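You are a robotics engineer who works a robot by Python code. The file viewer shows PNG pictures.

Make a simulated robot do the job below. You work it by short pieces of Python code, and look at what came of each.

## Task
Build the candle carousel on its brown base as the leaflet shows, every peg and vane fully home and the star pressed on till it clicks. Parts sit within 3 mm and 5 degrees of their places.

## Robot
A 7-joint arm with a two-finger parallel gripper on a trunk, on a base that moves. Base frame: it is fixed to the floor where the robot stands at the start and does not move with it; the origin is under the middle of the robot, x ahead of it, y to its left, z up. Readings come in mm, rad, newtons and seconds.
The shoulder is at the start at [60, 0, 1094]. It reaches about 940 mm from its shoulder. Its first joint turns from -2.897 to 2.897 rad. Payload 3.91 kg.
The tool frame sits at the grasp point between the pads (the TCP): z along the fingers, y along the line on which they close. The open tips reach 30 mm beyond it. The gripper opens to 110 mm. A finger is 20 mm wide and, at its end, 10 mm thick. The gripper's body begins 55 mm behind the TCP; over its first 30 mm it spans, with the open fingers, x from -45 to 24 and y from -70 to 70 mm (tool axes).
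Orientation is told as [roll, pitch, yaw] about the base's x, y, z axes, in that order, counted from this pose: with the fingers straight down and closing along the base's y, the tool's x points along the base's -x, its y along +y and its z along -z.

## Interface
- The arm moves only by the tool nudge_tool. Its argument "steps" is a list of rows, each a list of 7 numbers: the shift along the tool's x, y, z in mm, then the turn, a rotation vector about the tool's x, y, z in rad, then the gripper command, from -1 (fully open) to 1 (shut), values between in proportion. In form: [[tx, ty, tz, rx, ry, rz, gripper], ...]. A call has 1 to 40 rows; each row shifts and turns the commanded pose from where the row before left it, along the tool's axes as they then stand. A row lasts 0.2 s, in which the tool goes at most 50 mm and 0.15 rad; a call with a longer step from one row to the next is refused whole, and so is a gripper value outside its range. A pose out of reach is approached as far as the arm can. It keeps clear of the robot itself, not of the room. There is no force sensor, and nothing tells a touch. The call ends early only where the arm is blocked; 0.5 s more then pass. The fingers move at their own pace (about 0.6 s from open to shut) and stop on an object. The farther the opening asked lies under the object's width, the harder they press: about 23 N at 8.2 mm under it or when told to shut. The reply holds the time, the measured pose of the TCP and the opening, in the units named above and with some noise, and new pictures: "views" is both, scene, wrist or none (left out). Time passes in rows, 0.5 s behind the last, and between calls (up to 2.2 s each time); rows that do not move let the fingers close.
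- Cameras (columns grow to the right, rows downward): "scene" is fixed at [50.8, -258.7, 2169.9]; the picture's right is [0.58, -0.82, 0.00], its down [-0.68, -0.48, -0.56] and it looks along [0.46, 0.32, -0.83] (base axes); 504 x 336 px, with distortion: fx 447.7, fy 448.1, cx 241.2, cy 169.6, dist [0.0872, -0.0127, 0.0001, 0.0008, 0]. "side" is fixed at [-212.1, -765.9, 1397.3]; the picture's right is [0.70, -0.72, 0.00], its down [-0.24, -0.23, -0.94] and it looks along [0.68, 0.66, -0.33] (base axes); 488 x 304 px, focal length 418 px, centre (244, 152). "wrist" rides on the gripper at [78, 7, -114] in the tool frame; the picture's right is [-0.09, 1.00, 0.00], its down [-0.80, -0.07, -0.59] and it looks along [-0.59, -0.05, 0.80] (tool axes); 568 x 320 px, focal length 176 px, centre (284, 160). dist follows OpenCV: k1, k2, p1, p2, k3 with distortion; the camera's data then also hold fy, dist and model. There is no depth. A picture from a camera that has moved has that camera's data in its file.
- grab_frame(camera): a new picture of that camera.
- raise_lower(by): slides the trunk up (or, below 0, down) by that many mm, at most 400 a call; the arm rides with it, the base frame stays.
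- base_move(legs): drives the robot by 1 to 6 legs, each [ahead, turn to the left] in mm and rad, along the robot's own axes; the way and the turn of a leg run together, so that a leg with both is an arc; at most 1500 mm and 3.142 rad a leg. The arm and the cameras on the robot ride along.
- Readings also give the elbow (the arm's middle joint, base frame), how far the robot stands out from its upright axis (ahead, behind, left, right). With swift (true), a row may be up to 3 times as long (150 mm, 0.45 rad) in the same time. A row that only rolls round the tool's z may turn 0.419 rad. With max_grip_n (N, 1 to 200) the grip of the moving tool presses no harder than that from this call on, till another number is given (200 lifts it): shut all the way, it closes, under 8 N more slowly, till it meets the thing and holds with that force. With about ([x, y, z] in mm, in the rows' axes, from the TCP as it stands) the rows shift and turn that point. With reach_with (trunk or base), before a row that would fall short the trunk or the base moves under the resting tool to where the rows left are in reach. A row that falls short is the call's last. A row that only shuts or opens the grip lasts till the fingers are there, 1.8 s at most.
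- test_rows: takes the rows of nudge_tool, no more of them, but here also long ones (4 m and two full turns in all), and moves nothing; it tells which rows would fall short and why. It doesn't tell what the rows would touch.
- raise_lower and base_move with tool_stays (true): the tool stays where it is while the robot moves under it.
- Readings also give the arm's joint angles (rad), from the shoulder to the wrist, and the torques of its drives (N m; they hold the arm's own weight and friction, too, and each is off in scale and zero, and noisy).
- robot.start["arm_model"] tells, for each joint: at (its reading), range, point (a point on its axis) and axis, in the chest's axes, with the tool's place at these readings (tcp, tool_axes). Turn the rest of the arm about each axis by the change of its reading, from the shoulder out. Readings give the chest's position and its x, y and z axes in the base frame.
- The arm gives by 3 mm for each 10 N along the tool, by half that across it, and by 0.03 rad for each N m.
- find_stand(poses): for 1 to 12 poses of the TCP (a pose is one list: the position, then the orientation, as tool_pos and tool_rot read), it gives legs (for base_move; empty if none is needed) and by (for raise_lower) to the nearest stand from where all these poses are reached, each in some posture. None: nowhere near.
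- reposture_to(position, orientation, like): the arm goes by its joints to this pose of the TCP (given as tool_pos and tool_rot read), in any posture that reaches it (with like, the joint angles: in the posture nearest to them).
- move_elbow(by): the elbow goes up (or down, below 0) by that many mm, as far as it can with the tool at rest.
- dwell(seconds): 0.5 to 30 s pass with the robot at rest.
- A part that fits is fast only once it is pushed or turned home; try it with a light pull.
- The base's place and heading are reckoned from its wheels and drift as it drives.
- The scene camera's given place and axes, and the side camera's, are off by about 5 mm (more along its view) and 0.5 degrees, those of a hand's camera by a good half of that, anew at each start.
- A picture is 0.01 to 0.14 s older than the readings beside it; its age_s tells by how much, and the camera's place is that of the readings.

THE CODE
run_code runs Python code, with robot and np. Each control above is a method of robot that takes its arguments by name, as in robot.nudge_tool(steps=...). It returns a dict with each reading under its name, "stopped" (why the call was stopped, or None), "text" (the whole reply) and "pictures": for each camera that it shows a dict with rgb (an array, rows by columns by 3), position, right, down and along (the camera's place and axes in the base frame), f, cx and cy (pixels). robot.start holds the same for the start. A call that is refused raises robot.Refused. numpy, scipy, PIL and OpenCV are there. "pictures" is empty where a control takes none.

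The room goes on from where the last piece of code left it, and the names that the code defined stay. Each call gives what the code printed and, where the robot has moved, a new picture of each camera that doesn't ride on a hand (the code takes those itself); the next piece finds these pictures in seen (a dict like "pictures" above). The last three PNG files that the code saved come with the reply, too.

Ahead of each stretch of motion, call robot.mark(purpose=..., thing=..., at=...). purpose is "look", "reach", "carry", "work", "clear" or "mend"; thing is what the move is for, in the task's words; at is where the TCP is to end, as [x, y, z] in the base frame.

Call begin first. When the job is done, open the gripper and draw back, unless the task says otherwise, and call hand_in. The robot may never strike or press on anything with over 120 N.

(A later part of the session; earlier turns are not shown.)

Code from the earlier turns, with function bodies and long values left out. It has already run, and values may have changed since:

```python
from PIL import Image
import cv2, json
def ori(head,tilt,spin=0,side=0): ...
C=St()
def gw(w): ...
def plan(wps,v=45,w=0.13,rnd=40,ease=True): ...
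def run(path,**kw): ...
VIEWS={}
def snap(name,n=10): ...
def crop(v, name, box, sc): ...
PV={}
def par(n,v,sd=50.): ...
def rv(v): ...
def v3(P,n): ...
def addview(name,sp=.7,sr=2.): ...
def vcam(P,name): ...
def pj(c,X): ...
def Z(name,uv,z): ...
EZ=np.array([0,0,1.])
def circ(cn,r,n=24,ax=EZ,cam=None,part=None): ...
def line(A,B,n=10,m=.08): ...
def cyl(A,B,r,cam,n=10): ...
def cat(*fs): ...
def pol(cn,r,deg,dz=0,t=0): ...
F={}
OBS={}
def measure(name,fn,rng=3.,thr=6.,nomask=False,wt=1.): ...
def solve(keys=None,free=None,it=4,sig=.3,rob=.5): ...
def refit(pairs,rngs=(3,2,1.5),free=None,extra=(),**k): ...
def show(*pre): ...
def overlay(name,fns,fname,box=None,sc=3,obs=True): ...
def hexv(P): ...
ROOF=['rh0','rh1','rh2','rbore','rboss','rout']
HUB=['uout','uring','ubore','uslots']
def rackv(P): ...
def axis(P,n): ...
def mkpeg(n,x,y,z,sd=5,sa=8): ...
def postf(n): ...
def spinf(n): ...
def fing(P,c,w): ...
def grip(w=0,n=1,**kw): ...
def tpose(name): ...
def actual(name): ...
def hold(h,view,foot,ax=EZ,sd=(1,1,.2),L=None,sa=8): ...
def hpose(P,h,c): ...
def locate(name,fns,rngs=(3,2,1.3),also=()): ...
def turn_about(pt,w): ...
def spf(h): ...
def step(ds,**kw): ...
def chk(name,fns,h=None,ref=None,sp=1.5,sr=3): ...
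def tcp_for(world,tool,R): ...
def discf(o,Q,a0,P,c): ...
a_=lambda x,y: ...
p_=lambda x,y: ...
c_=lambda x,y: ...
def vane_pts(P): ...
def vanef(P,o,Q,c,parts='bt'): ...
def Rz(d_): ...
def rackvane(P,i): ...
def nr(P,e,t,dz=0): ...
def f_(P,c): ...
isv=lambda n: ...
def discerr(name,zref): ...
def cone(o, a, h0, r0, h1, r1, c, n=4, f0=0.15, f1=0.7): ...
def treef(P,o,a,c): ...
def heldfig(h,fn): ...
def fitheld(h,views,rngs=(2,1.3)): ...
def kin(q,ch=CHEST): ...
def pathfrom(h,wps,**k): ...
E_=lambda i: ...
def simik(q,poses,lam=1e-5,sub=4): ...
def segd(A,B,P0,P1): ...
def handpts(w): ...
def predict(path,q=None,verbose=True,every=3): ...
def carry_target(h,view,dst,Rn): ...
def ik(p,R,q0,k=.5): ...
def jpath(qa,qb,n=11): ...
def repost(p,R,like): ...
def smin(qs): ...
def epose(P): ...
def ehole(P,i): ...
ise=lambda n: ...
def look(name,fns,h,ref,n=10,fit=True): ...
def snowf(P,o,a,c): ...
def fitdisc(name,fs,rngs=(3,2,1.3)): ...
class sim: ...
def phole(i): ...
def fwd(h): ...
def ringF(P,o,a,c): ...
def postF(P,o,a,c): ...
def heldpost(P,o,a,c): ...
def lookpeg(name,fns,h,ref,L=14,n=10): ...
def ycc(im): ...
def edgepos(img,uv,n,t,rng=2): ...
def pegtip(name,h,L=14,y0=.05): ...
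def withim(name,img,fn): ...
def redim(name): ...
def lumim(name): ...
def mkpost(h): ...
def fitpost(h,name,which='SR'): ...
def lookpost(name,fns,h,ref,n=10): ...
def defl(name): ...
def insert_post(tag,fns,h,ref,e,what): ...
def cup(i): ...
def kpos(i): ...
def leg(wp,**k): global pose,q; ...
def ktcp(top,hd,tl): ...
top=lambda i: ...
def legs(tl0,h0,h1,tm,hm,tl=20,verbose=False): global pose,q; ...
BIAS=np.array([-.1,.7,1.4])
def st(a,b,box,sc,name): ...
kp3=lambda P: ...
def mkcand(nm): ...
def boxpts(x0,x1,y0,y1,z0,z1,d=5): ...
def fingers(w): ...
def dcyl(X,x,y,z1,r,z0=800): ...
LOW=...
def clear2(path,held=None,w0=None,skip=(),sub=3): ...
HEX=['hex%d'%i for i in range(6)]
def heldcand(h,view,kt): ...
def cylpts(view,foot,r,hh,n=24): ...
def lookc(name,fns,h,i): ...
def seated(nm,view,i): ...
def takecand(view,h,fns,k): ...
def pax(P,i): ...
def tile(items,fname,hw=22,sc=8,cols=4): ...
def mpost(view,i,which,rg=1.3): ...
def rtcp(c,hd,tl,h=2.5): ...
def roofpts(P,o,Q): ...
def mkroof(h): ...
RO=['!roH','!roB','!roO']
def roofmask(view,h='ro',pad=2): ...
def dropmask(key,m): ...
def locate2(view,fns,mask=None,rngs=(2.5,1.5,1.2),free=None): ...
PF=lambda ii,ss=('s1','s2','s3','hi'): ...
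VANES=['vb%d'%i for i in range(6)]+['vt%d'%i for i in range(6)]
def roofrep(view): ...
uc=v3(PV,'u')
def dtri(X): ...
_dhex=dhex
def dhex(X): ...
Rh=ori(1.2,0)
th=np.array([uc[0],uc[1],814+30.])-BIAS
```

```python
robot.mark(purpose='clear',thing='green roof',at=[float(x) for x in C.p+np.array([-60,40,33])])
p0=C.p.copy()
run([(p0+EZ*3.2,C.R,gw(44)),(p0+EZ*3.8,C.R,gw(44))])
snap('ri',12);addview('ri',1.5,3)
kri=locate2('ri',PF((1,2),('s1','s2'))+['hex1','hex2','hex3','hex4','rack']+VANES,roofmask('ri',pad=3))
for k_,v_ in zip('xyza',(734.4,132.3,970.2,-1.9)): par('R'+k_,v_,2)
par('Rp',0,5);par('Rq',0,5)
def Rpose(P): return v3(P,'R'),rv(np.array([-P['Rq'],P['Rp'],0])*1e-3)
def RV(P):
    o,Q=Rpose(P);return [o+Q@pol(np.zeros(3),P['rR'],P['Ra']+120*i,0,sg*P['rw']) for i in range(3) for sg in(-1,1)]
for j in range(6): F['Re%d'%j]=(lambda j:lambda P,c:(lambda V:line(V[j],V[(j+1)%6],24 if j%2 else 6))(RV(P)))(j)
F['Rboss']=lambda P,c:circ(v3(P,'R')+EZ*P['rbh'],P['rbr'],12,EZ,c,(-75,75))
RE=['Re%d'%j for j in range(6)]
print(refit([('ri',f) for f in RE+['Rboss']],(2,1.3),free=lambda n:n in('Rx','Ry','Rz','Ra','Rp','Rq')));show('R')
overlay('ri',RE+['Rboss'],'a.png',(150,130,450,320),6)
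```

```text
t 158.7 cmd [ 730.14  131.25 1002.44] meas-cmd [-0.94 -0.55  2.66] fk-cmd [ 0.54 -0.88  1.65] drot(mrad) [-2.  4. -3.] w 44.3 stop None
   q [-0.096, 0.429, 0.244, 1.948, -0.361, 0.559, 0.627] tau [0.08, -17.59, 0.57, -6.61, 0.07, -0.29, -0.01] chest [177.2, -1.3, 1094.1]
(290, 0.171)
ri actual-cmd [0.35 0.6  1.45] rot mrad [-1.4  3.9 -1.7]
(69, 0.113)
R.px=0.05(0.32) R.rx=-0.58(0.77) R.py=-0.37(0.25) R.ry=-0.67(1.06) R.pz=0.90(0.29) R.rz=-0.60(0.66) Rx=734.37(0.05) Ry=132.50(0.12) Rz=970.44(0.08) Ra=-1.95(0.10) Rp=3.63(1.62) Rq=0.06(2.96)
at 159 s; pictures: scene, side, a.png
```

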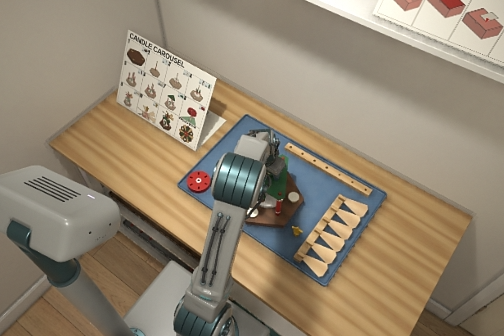

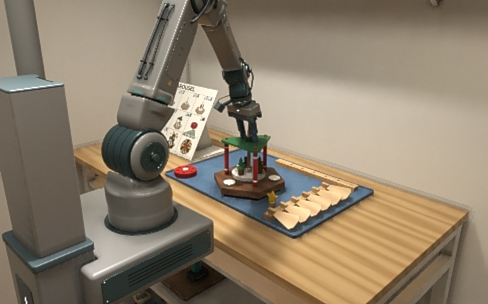

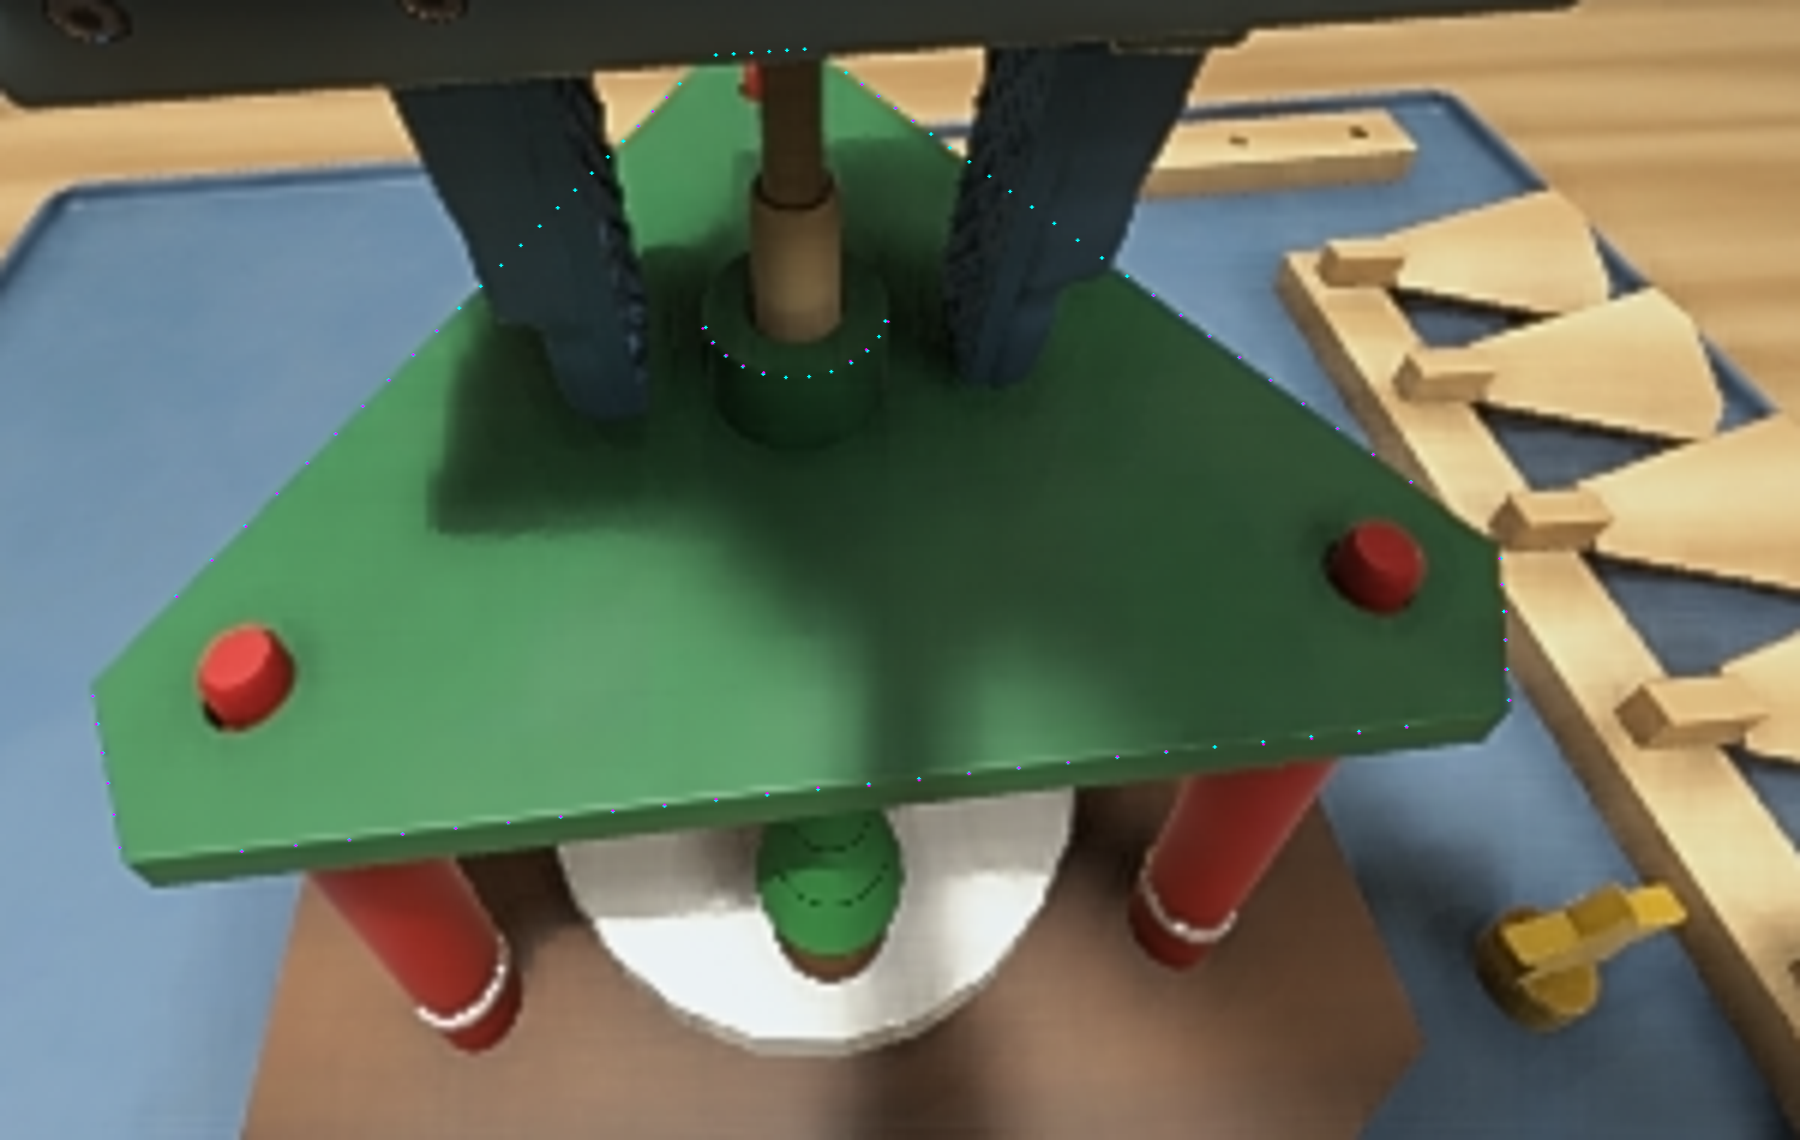

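```python
Rh=ori(1.9,0)
pa=plan([(C.p+np.array([-22,0,18]),None,44),(C.p+np.array([-60,40,30]),None,70),((652,330,965),ori(1,4),100),(th+EZ*40,Rh),(th,)],v=[18,35,45,45,14],rnd=[10,30,50,25,0])
clear2(pa,skip=('hub',))
run(pa[:3]) if False else None
robot.mark(purpose='reach',thing='red hub',at=[float(x) for x in th])
run(pa)
snap('ua',12);addview('ua',1.5,3)
locate('ua',['uout','uslots','hex1','hex2'])
overlay('ua',HUB+HEX,'a.png',(0,60,568,320),3)
p,R=tpose('ua');print('hub top in tool',R.T@(uc-p))
```

```text
clear {'fing/base': np.float64(2.3), 'fing/mat': np.float64(5.4), 'fing/roof': np.float64(7.9), 'fing/spindle': np.float64(14.7), 'fing/P1': np.float64(14.9), 'body/spindle': np.float64(19.6), 'fing/P2': np.float64(25.1)}
t 161.7 cmd [652.85 371.48 842.6 ] meas-cmd [ 1.45 -1.08  3.  ] fk-cmd [ 0.31 -0.98  2.46] drot(mrad) [4. 1. 3.] w 100.4 stop None
   q [-0.518, 0.904, 0.302, 1.618, -0.374, 0.674, 0.969] tau [0.17, -23.18, 1.56, -5.18, 0.14, -0.2, 0.05] chest [177.2, -1.2, 1093.8]
ua actual-cmd [0.09 0.63 1.85] rot mrad [4.8 2.6 0.5]
hub top in tool [ 0.14 -0.01 17.93]
at 162 s; pictures: scene, side, a.png
```

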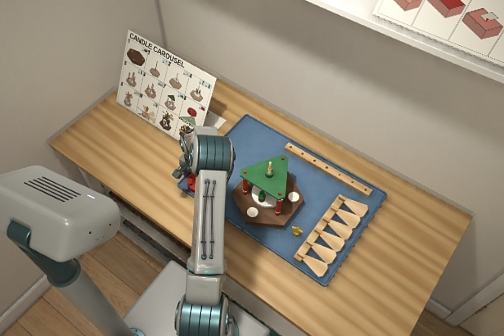

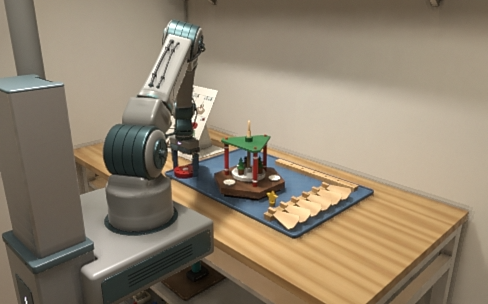

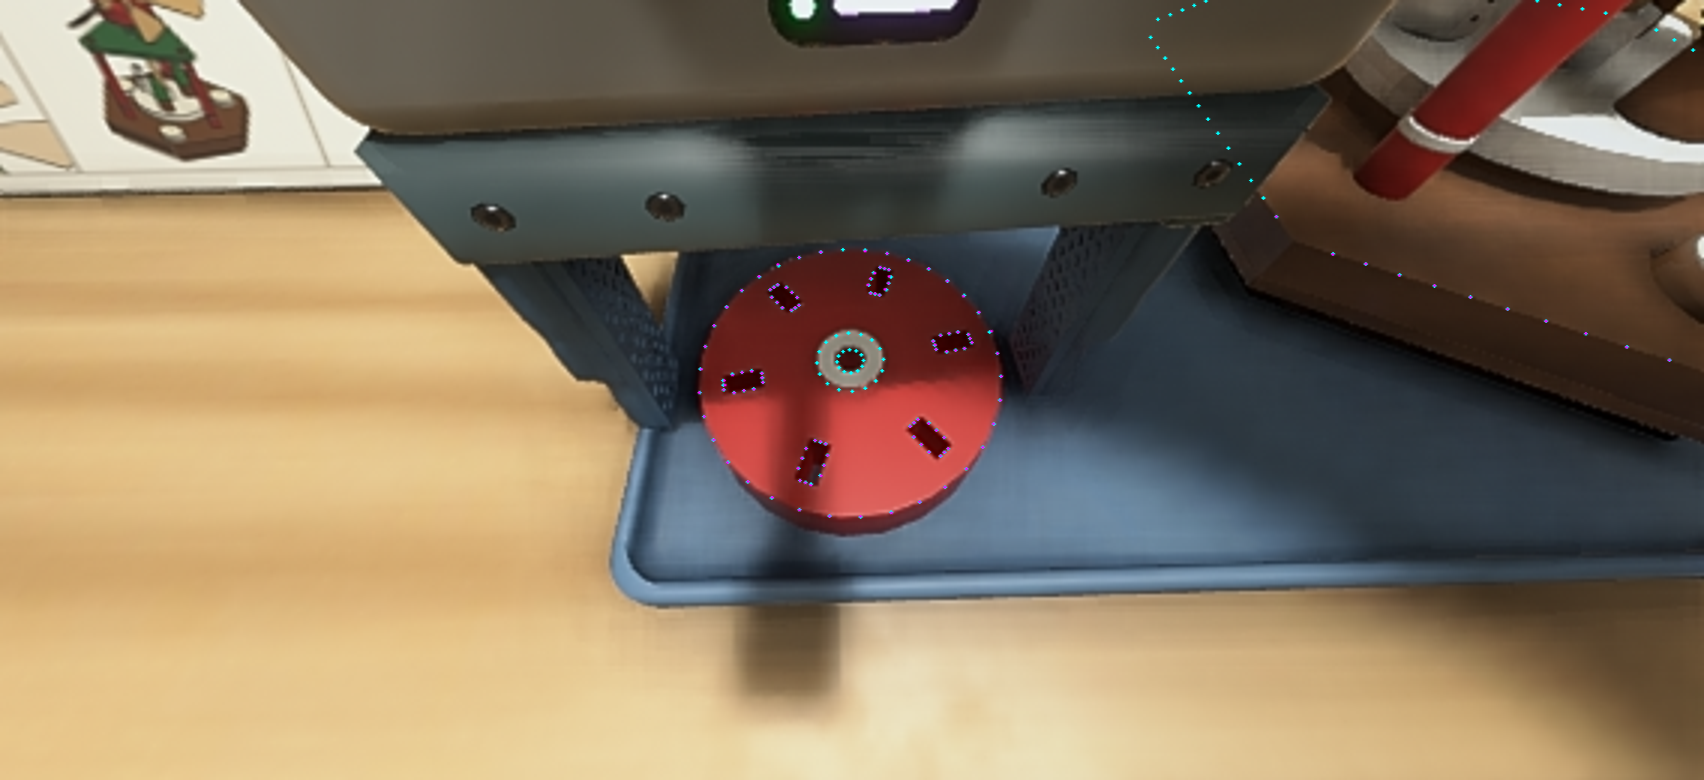

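```python
vs=['k0a','k0b','k0c','ua']
prs=[(v_,f) for v_ in vs for f in('uout','uslots')]+[('ua','hex2'),('ua','hex1'),('k0a','hex2'),('k0a','hex3'),('k0a','cup1')]+[(v_,f) for v_ in('k0b','k0c') for f in ROOF+['hex2']]
print(refit(prs,(1.5,1.2),free=lambda n:n in('ux','uy','uz','uR','us0','us1','usw','ua') or any(n.startswith(v_+'.') for v_ in vs)))
print({k:round(PV[k],2) for k in('ux','uy','uz','uR','us0','us1','usw','ua')})
uc=v3(PV,'u')
grip(0)
snap('ub',16);addview('ub',1.5,3);locate('ub',['uout','uslots','hex1','hex2'])
hold('hu','ub',uc,sd=(1,1,.6),sa=10)
def hubfeat(pre,pose):
    def slots(j):
        def f(P,c):
            o,a,Q,a0=pose(P,c)
            L=lambda r,w:o+Q@pol(np.zeros(3),r,a0+60*j,0,w)
            V=[L(P['us0'],-P['usw']),L(P['us1'],-P['usw']),L(P['us1'],P['usw']),L(P['us0'],P['usw'])]
            return cat(line(V[0],V[1],6,.18),line(V[1],V[2],3,.3),line(V[2],V[3],6,.18),line(V[3],V[0],3,.3))
        return f
    for j in range(6): F[pre+'s%d'%j]=slots(j)
    def out(P,c):
        o,a,Q,a0=pose(P,c);V=[o+Q@pol(np.zeros(3),P['uV'],a0+15*j) for j in range(25)]
        return cat(*[line(V[j],V[j+1],3,.2) for j in range(24)])
    F[pre+'o']=out
    F[pre+'r']=lambda P,c:(lambda o,a,Q,a0:cat(circ(o+a*P['uwh'],P['uw'],20,a),circ(o+a*P['uwh'],P['ui'],12,a)))(*pose(P,c))
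    return [pre+'s%d'%j for j in range(6)]+[pre+'o',pre+'r']
par('uV',42.1,.5);par('uwh',1,.7)
HU=hubfeat('!hu',lambda P,c:(*hpose(P,'hu',c),P['ua']))
print(refit([('ub',f) for f in HU],(1.5,1.2),free=lambda n:(n.startswith('hu') and len(n)==3) or n in('uV','uwh','uw','ui')));show('hu');print({k:round(PV[k],2) for k in('uV','uwh','uw','ui')})
overlay('ub',HU,'a.png',(222,135,345,245),12)
```

```text
(494, 0.215)
{'ux': np.float64(652.81), 'uy': np.float64(371.87), 'uz': np.float64(826.75), 'uR': np.float64(41.65), 'us0': np.float64(24.61), 'us1': np.float64(35.32), 'usw': np.float64(2.88), 'ua': np.float64(-21.27)}
t 162.6 cmd [652.85 371.48 842.6 ] meas-cmd [ 1.95 -0.58  2.8 ] fk-cmd [ 1.31 -0.38  2.3 ] drot(mrad) [4. 1. 3.] w 82.7 stop None
   q [-0.518, 0.906, 0.302, 1.614, -0.374, 0.675, 0.969] tau [-0.55, -23.51, 1.49, -5.36, 0.06, -0.23, 0.11] chest [177.2, -1.2, 1093.8]
ub actual-cmd [0.1  0.13 1.92] rot mrad [6.9 2.9 0.3]
(209, 0.159)
hux=0.00(0.12) huy=-0.00(0.03) huz=-0.02(0.22) hua=-1.19(2.85) hub=-4.19(2.83) huc=2.19(1.33)
{'uV': np.float64(41.86), 'uwh': np.float64(1.59), 'uw': np.float64(9.12), 'ui': np.float64(4.05)}
at 163 s; pictures: scene, side, a.png
```

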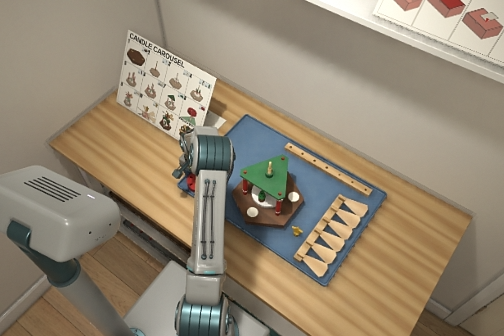

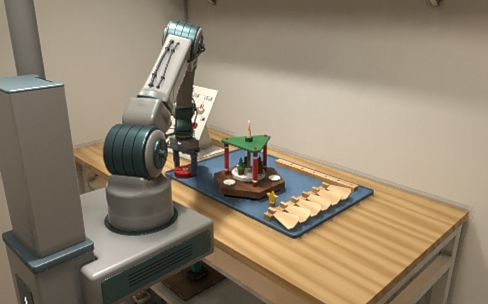

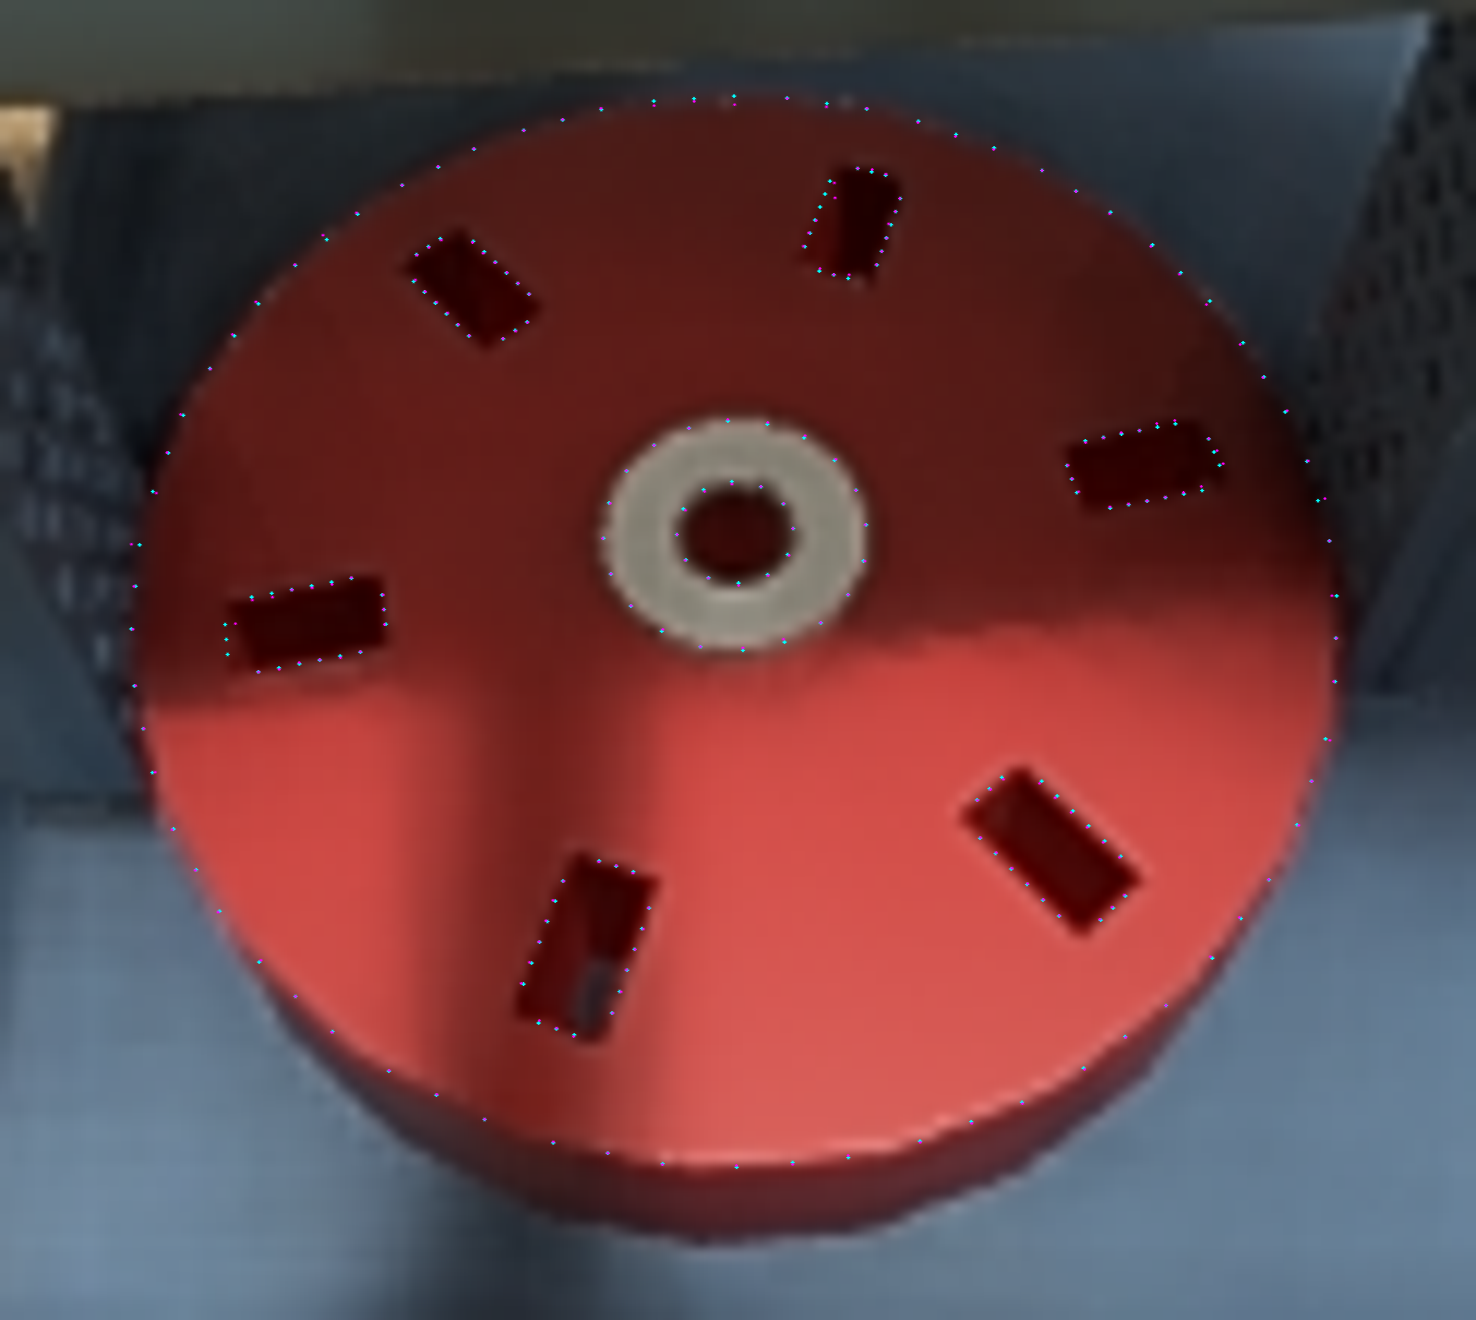

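```python
par('Tx',734.6,1);par('Ty',132.2,1);par('Tz',1008.3,.3);par('Tr',4,.5);par('TR',6,.3)
F['Tshaft']=lambda P,c:cyl(v3(P,'T')-EZ*17,v3(P,'T')-EZ*1,P['TR'],c,8)
F['Tthin']=lambda P,c:cyl(v3(P,'T')+EZ*7,v3(P,'T')+EZ*22,P['Tr'],c,8)
F['Tstep']=lambda P,c:circ(v3(P,'T'),P['TR'],9,EZ,c,(-60,60))
print(refit([('ri',f) for f in('Tshaft','Tthin','Tstep')],(1.5,1.2),free=lambda n:n in('Tx','Ty','Tz','Tr','TR')));print({k:round(PV[k],2) for k in('Tx','Ty','Tz','Tr','TR')})
print('tip from rd',Z('rd',(260+388/16-.5,155+350/16-.5),1040.3))
overlay('ri',['Tshaft','Tthin','Tstep'],'a.png',(260,135,305,200),14)
HH=cylpts('ub',uc-EZ*19.5,42,19.5,36)
Rn=ori(1.9-10.65,0);tu=carry_target('hu','ub',np.array([PV['Tx'],PV['Ty'],1040.3+19.5+4]),Rn)
pb=plan([(C.p+np.array([8,-22,190]),),(tu+np.array([-25,70,12]),Rn),(tu+EZ*5,),(tu,)],v=[40,45,25,8],rnd=[70,35,4,0])
print(tu);predict(pb);clear2(pb,HH,83,skip=('hub',))
```

```text
(34, 0.069)
{'Tx': np.float64(734.89), 'Ty': np.float64(132.11), 'Tz': np.float64(1008.32), 'Tr': np.float64(3.74), 'TR': np.float64(5.89)}
tip from rd [ 735.4   131.88 1040.3 ]
[ 735.05  131.27 1080.18]
rows 13 end q [-0.01  0.44  0.33  1.66 -0.16  1.07  0.54] elbow [ 432.   14. 1422.] 
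 margin [2.35 1.19 2.17 0.91 2.49 0.92 2.04] max step [0.07 0.07 0.03 0.02 0.03 0.07 0.05] 
 clear(arm,hand) {'spindle': (175, 94), 'tree1': (209, 153), 'snow': (212, 135), 'tree2': (251, 192), 'P0': (238, 160), 'P2': (240, 158), 'P1': (132, 85)}
clear {'held/mat': np.float64(3.7), 'held/spindle': np.float64(10.7), 'fing/mat': np.float64(11.3), 'fing/spindle': np.float64(18.8)}
at 163 s; pictures: a.png
```

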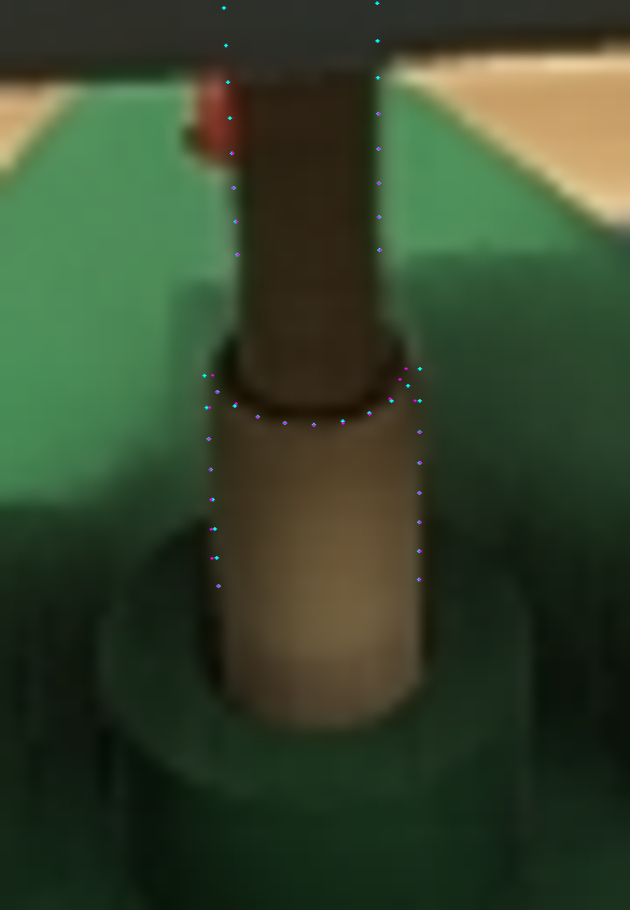

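```python
robot.mark(purpose='carry',thing='red hub',at=[float(x) for x in tu-EZ*36])
run(pb)
def hullmask(view,X,pad=2):
    uv=pj(vcam(PV,view),X);m=np.zeros((320,568),np.uint8)
    cv2.fillConvexPoly(m,cv2.convexHull(np.round(uv).astype(np.int32)),1)
    return cv2.dilate(m,np.ones((2*pad+1,)*2,np.uint8))>0
def Rmask(view,pad=3): return hullmask(view,np.array([x-EZ*dz for x in RV(PV) for dz in(0,7.5)]),pad)
def locate3(view,groups,rngs=(2.5,1.5,1.2),free=None):
    for rg in rngs:
        ks=[]
        for fns,mask in groups:
          for f in fns:
            if f[0]=='P' and f[2:] in('lo','hi'): withim(view,lumim(view),lambda:measure(view,f,min(rg,1.3)))
            elif f[0]=='P': withim(view,redim(view),lambda:measure(view,f,rg))
            else: measure(view,f,rg)
            if (view,f) in OBS and (mask is None or dropmask((view,f),mask)): ks.append((view,f))
        out=solve(ks,lambda n:n.startswith(view+'.') or (free is not None and free(n)),it=3)
    print(out);actual(view);return ks
def lookhub(view):
    snap(view,12);addview(view,1.5,3)
    p,R=tpose(view);mh=hullmask(view,p+HH@R.T,3)
    ks=locate3(view,[(RE,mh),(['hex1','hex2','hex3','hex4']+VANES,mh|Rmask(view))])
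    refit([(view,f) for f in HU],(1.5,1.2),free=lambda n:(n.startswith('hu') and len(n)==3));show('hu')
    o,a,Q=hpose(PV,'hu',vcam(PV,view));b=o-a*19.5;d=Q@pol(np.zeros(3),1,PV['ua'])
    print('bore bottom',b,'minus tip',b-[PV['Tx'],PV['Ty'],1040.3],'axis',a*1e3,'yaw',np.degrees(np.arctan2(d[1],d[0])).round(2))
    return ks,b-[PV['Tx'],PV['Ty'],1040.3]
ks,e=lookhub('uc')
overlay('uc',[k[1] for k in ks]+HU,'a.png',(100,120,568,320),4)
```

```text
t 165.5 cmd [ 735.05  131.27 1080.18] meas-cmd [-1.35  0.13 -0.58] fk-cmd [-0.73  0.68 -0.09] drot(mrad) [3. 5. 4.] w 82.7 stop None
   q [-0.014, 0.447, 0.325, 1.656, -0.155, 1.066, 0.534] tau [-0.17, -18.28, 0.46, -8.17, 0.03, -0.17, 0.04] chest [175.9, 0.1, 1094.9]
(276, 0.186)
uc actual-cmd [1.13 0.75 0.34] rot mrad [4.3 6.5 2.4]
hux=0.06(0.06) huy=-0.02(0.03) huz=-0.24(0.12) hua=3.82(2.62) hub=-0.83(2.68) huc=1.22(1.28)
bore bottom [ 735.89  132.19 1043.01] minus tip [1.   0.07 2.71] axis [  8.51   1.43 999.96] yaw -31.73
at 166 s; pictures: scene, side, a.png
```

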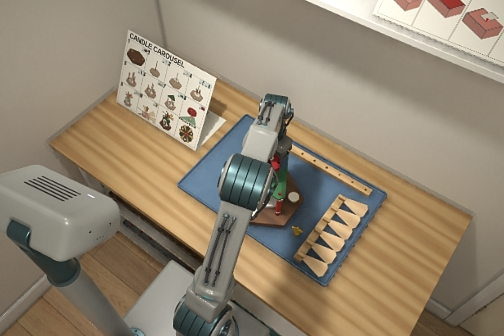

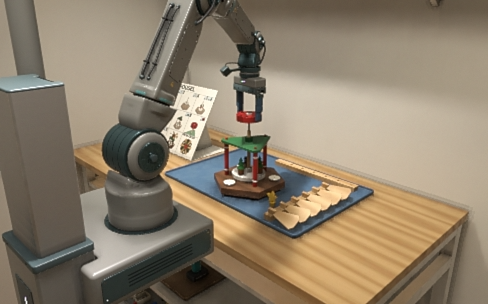

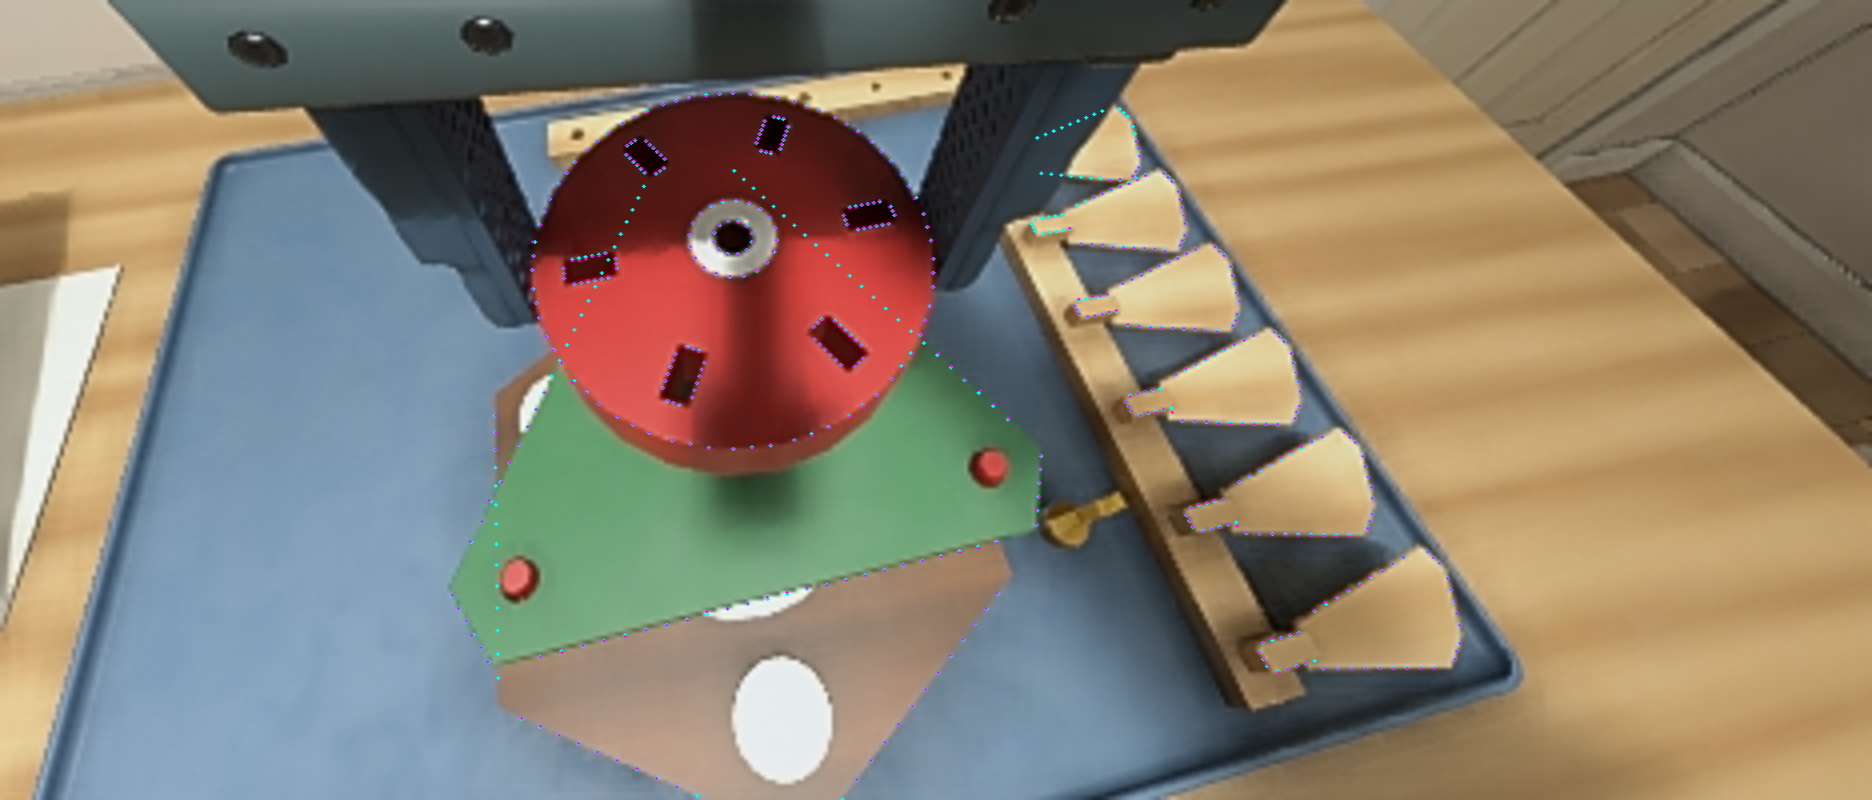

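```python
step([(-.7,-.1,-1),(-.7,-.1,-4.2),(-.7,-.1,-7.8)])
ks,e=lookhub('ud')
```

```text
t 166.5 cmd [ 734.35  131.17 1072.38] meas-cmd [-0.25  0.43  1.12] fk-cmd [-0.13  1.03  2.33] drot(mrad) [3. 5. 4.] w 82.7 stop None
   q [-0.016, 0.452, 0.323, 1.665, -0.157, 1.051, 0.536] tau [-0.11, -18.46, 0.71, -7.74, 0.14, -0.15, 0.05] chest [176.0, -0.0, 1095.0]
(278, 0.189)
ud actual-cmd [1.53 0.57 1.93] rot mrad [4.3 6.1 2. ]
hux=0.06(0.06) huy=-0.02(0.03) huz=-0.25(0.12) hua=3.94(2.61) hub=-0.91(2.65) huc=1.00(1.27)
bore bottom [ 735.6   131.91 1036.79] minus tip [ 0.71 -0.21 -3.51] axis [  8.28   1.36 999.96] yaw -31.77
at 166 s; pictures: scene, side
```

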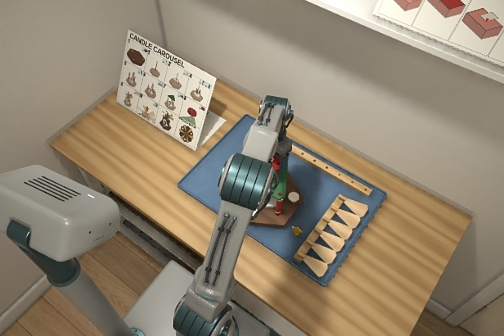

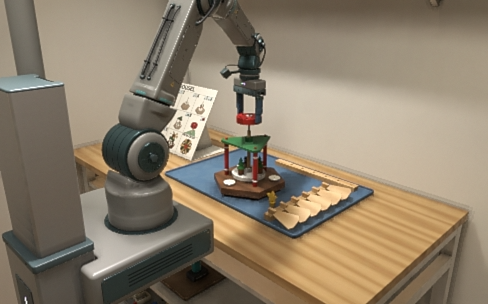

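```python
step([(-.4,.1,-2.5),(-.4,.1,-6),(-.4,.1,-9)])
ks,e=lookhub('ue')
```

```text
t 167.4 cmd [ 733.95  131.27 1063.38] meas-cmd [ 1.15 -0.77  0.12] fk-cmd [-0.16  0.83  1.07] drot(mrad) [3. 5. 4.] w 82.7 stop None
   q [-0.019, 0.463, 0.319, 1.679, -0.161, 1.028, 0.539] tau [-0.15, -19.01, 0.76, -7.85, 0.1, -0.1, 0.06] chest [176.0, -0.0, 1094.9]
(276, 0.178)
ue actual-cmd [0.56 0.84 0.07] rot mrad [1.8 2.9 3.4]
hux=0.06(0.06) huy=-0.02(0.03) huz=-0.23(0.12) hua=2.73(2.62) hub=-1.76(2.67) huc=1.21(1.27)
bore bottom [ 734.38  132.19 1025.95] minus tip [ -0.51   0.08 -14.35] axis [  3.71   3.29 999.99] yaw -31.68
at 167 s; pictures: scene, side
```

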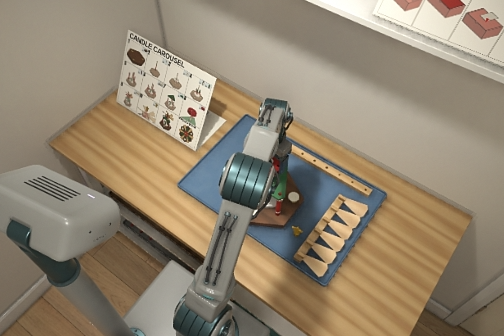

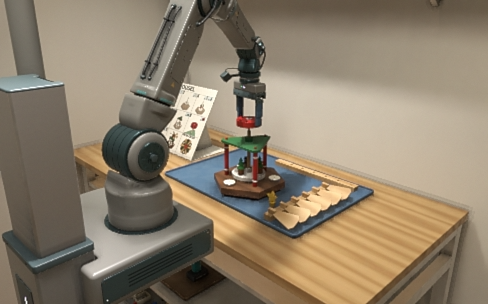

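```python
robot.mark(purpose='work',thing='press the hub home on the spindle',at=[float(x) for x in C.p-EZ*21.5])
step([(.2,0,-4),(.2,0,-10),(.2,0,-15),(.2,0,-18.5),(.2,0,-21.5)])
ks,e=lookhub('uf')
overlay('uf',[k[1] for k in ks]+HU,'a.png',(160,120,440,320),6,obs=False)
```

```text
t 168.5 cmd [ 734.15  131.27 1041.88] meas-cmd [ 0.15 -1.07  4.32] fk-cmd [-0.58  0.48  4.2 ] drot(mrad) [5. 4. 4.] w 82.7 stop None
   q [-0.023, 0.485, 0.312, 1.702, -0.168, 0.983, 0.545] tau [0.49, -16.32, 0.44, -5.64, 0.08, -0.21, 0.02] chest [175.6, -0.0, 1095.1]
(275, 0.175)
uf actual-cmd [0.51 0.6  3.58] rot mrad [3.3 1.6 3.5]
hux=0.06(0.06) huy=-0.02(0.03) huz=-0.20(0.12) hua=0.40(2.73) hub=-2.09(2.75) huc=1.01(1.29)
bore bottom [ 734.62  132.01 1008.  ] minus tip [ -0.27  -0.11 -32.3 ] axis [   0.07    1.86 1000.  ] yaw -31.68
at 169 s; pictures: scene, side, a.png
```

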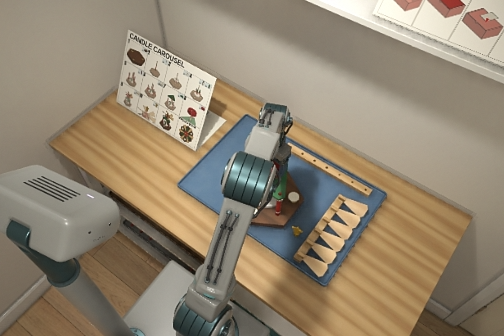

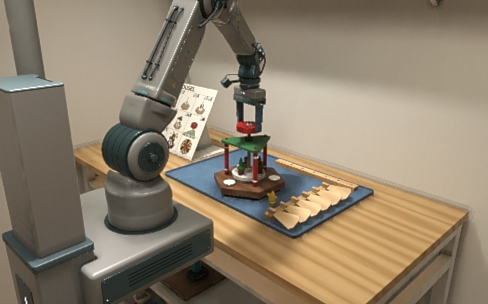

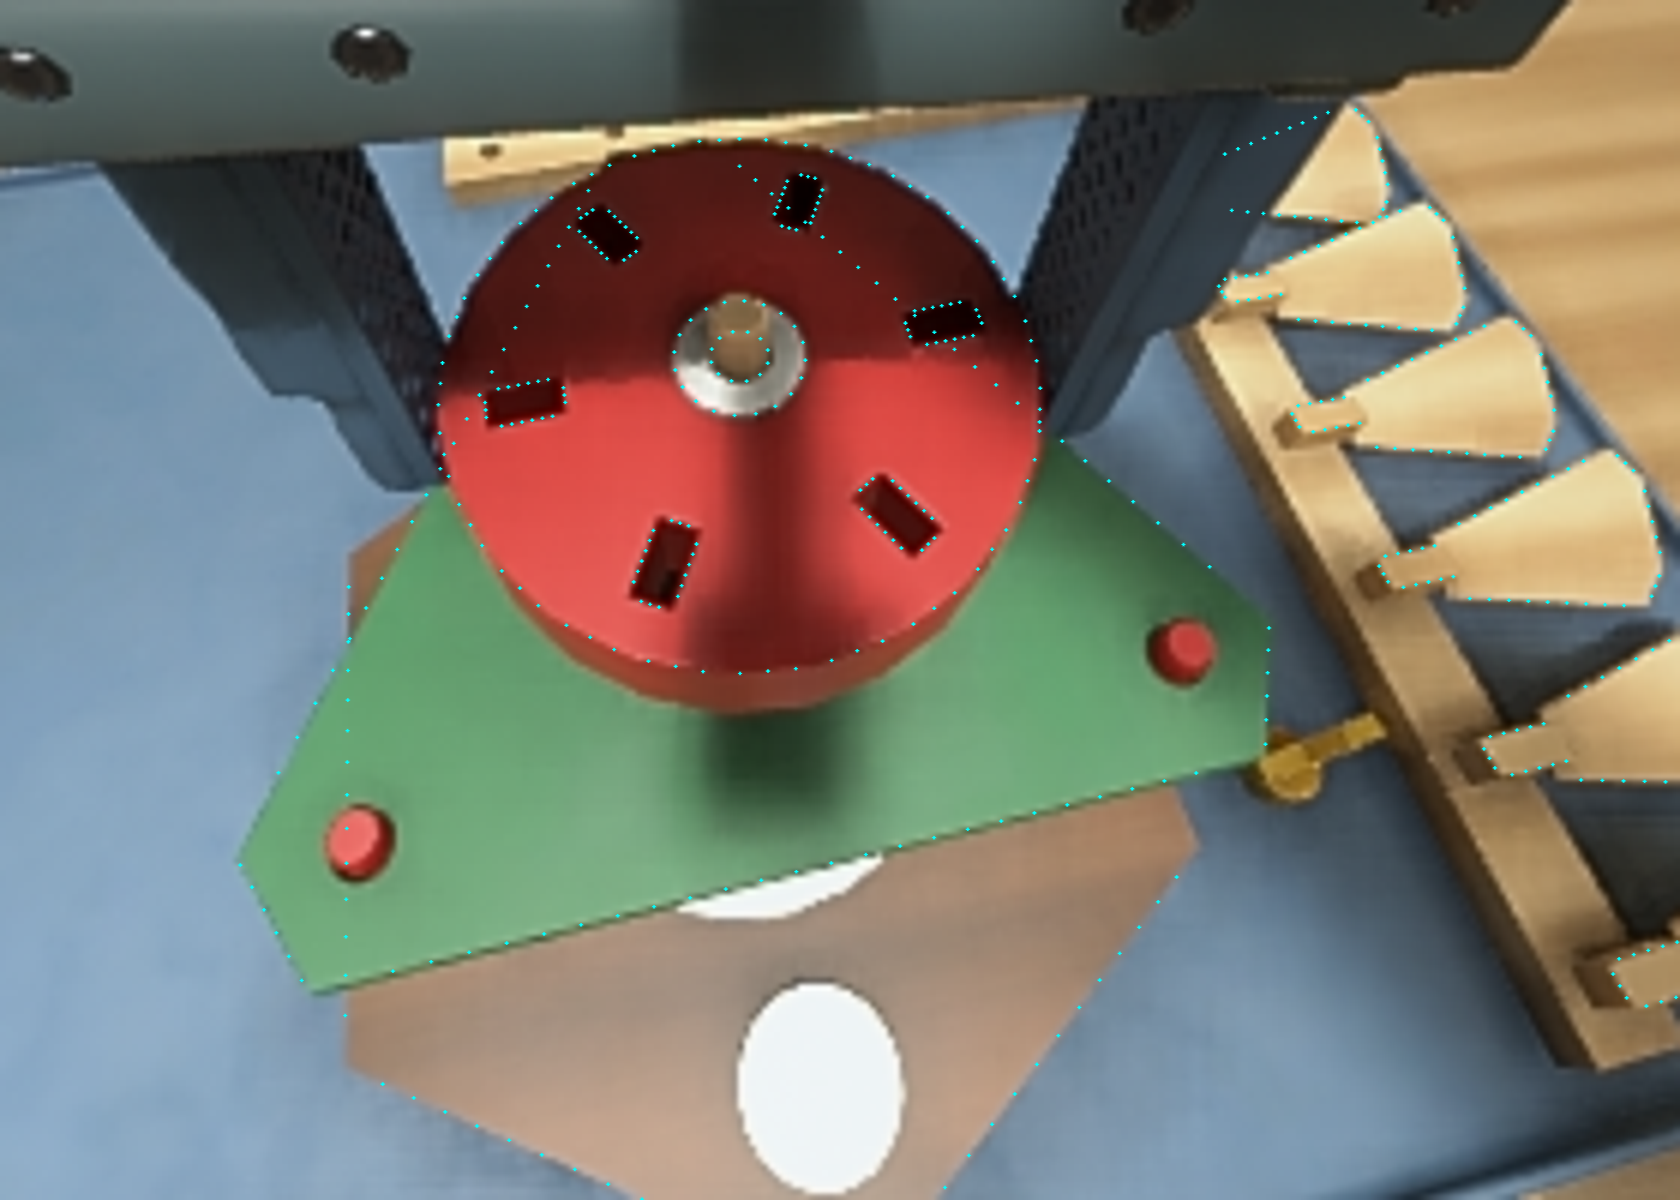

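```python
print({k:round(v,2) for k,v in PV.items() if k[0] in 'vn' and '.' not in k})
crop(VIEWS['k2a'],'a.png',(220,210,500,320),6)
W=Image.new('RGB',(1700,900))
crop(VIEWS['ua'],'t.png',(0,0,170,130),5);W.paste(Image.open('t.png'),(0,0))
crop(VIEWS['L'],'t.png',(0,0,568,320),1.5);W.paste(Image.open('t.png'),(850,0))
import os;os.remove('t.png');W.save('b.png')
crop(VIEWS['k0a'],'c.png',(430,70,568,160),12)
```

```text
{'vu0': np.float64(-7.41), 'vu1': np.float64(17.03), 'vw': np.float64(4.86), 'vh': np.float64(13.02), 'vru': np.float64(15.78), 'vrw': np.float64(9.16), 'vmu': np.float64(85.35), 'vmw': np.float64(25.1), 'vtu': np.float64(94.38), 'vtw': np.float64(13.99), 'vz': np.float64(6.17), 'vpit': np.float64(29.66), 'nx': np.float64(616.43), 'ny': np.float64(-67.69), 'nz': np.float64(824.58), 'nW': np.float64(13.21), 'nE0': np.float64(-16.19), 'nE1': np.float64(275.91), 'na': np.float64(-1.89), 'npitch': np.float64(51.99), 'vdr': np.float64(41.86), 'vzo': np.float64(2.51), 'v0x': np.float64(0.01), 'v0y': np.float64(0.08), 'v0a': np.float64(-0.32), 'v0d': np.float64(-1.21), 'v1x': np.float64(-0.0), 'v1y': np.float64(0.04), 'v1a': np.float64(-0.31), 'v1d': np.float64(-1.09), 'v2x': np.float64(-0.08), 'v2y': np.float64(0.04), 'v2a': np.float64(-0.24), 'v2d': np.float64(-1.08), 'v3x': np.float64(0.08), 'v3y': np.float64(0.01), 'v3a': np.float64(-0.39), 'v3d': np.float64(1.07), 'v4x': np.float64(0.07), 'v4y': np.float64(-0.03), 'v4a': np.float64(-0.29), 'v4d': np.float64(0.53), 'v5x': np.float64(-0.07), 'v5y': np.float64(-0.11), 'v5a': np.float64(-0.29), 'v5d': np.float64(2.12)}
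at 169 s; pictures: a.png, b.png, c.png
```

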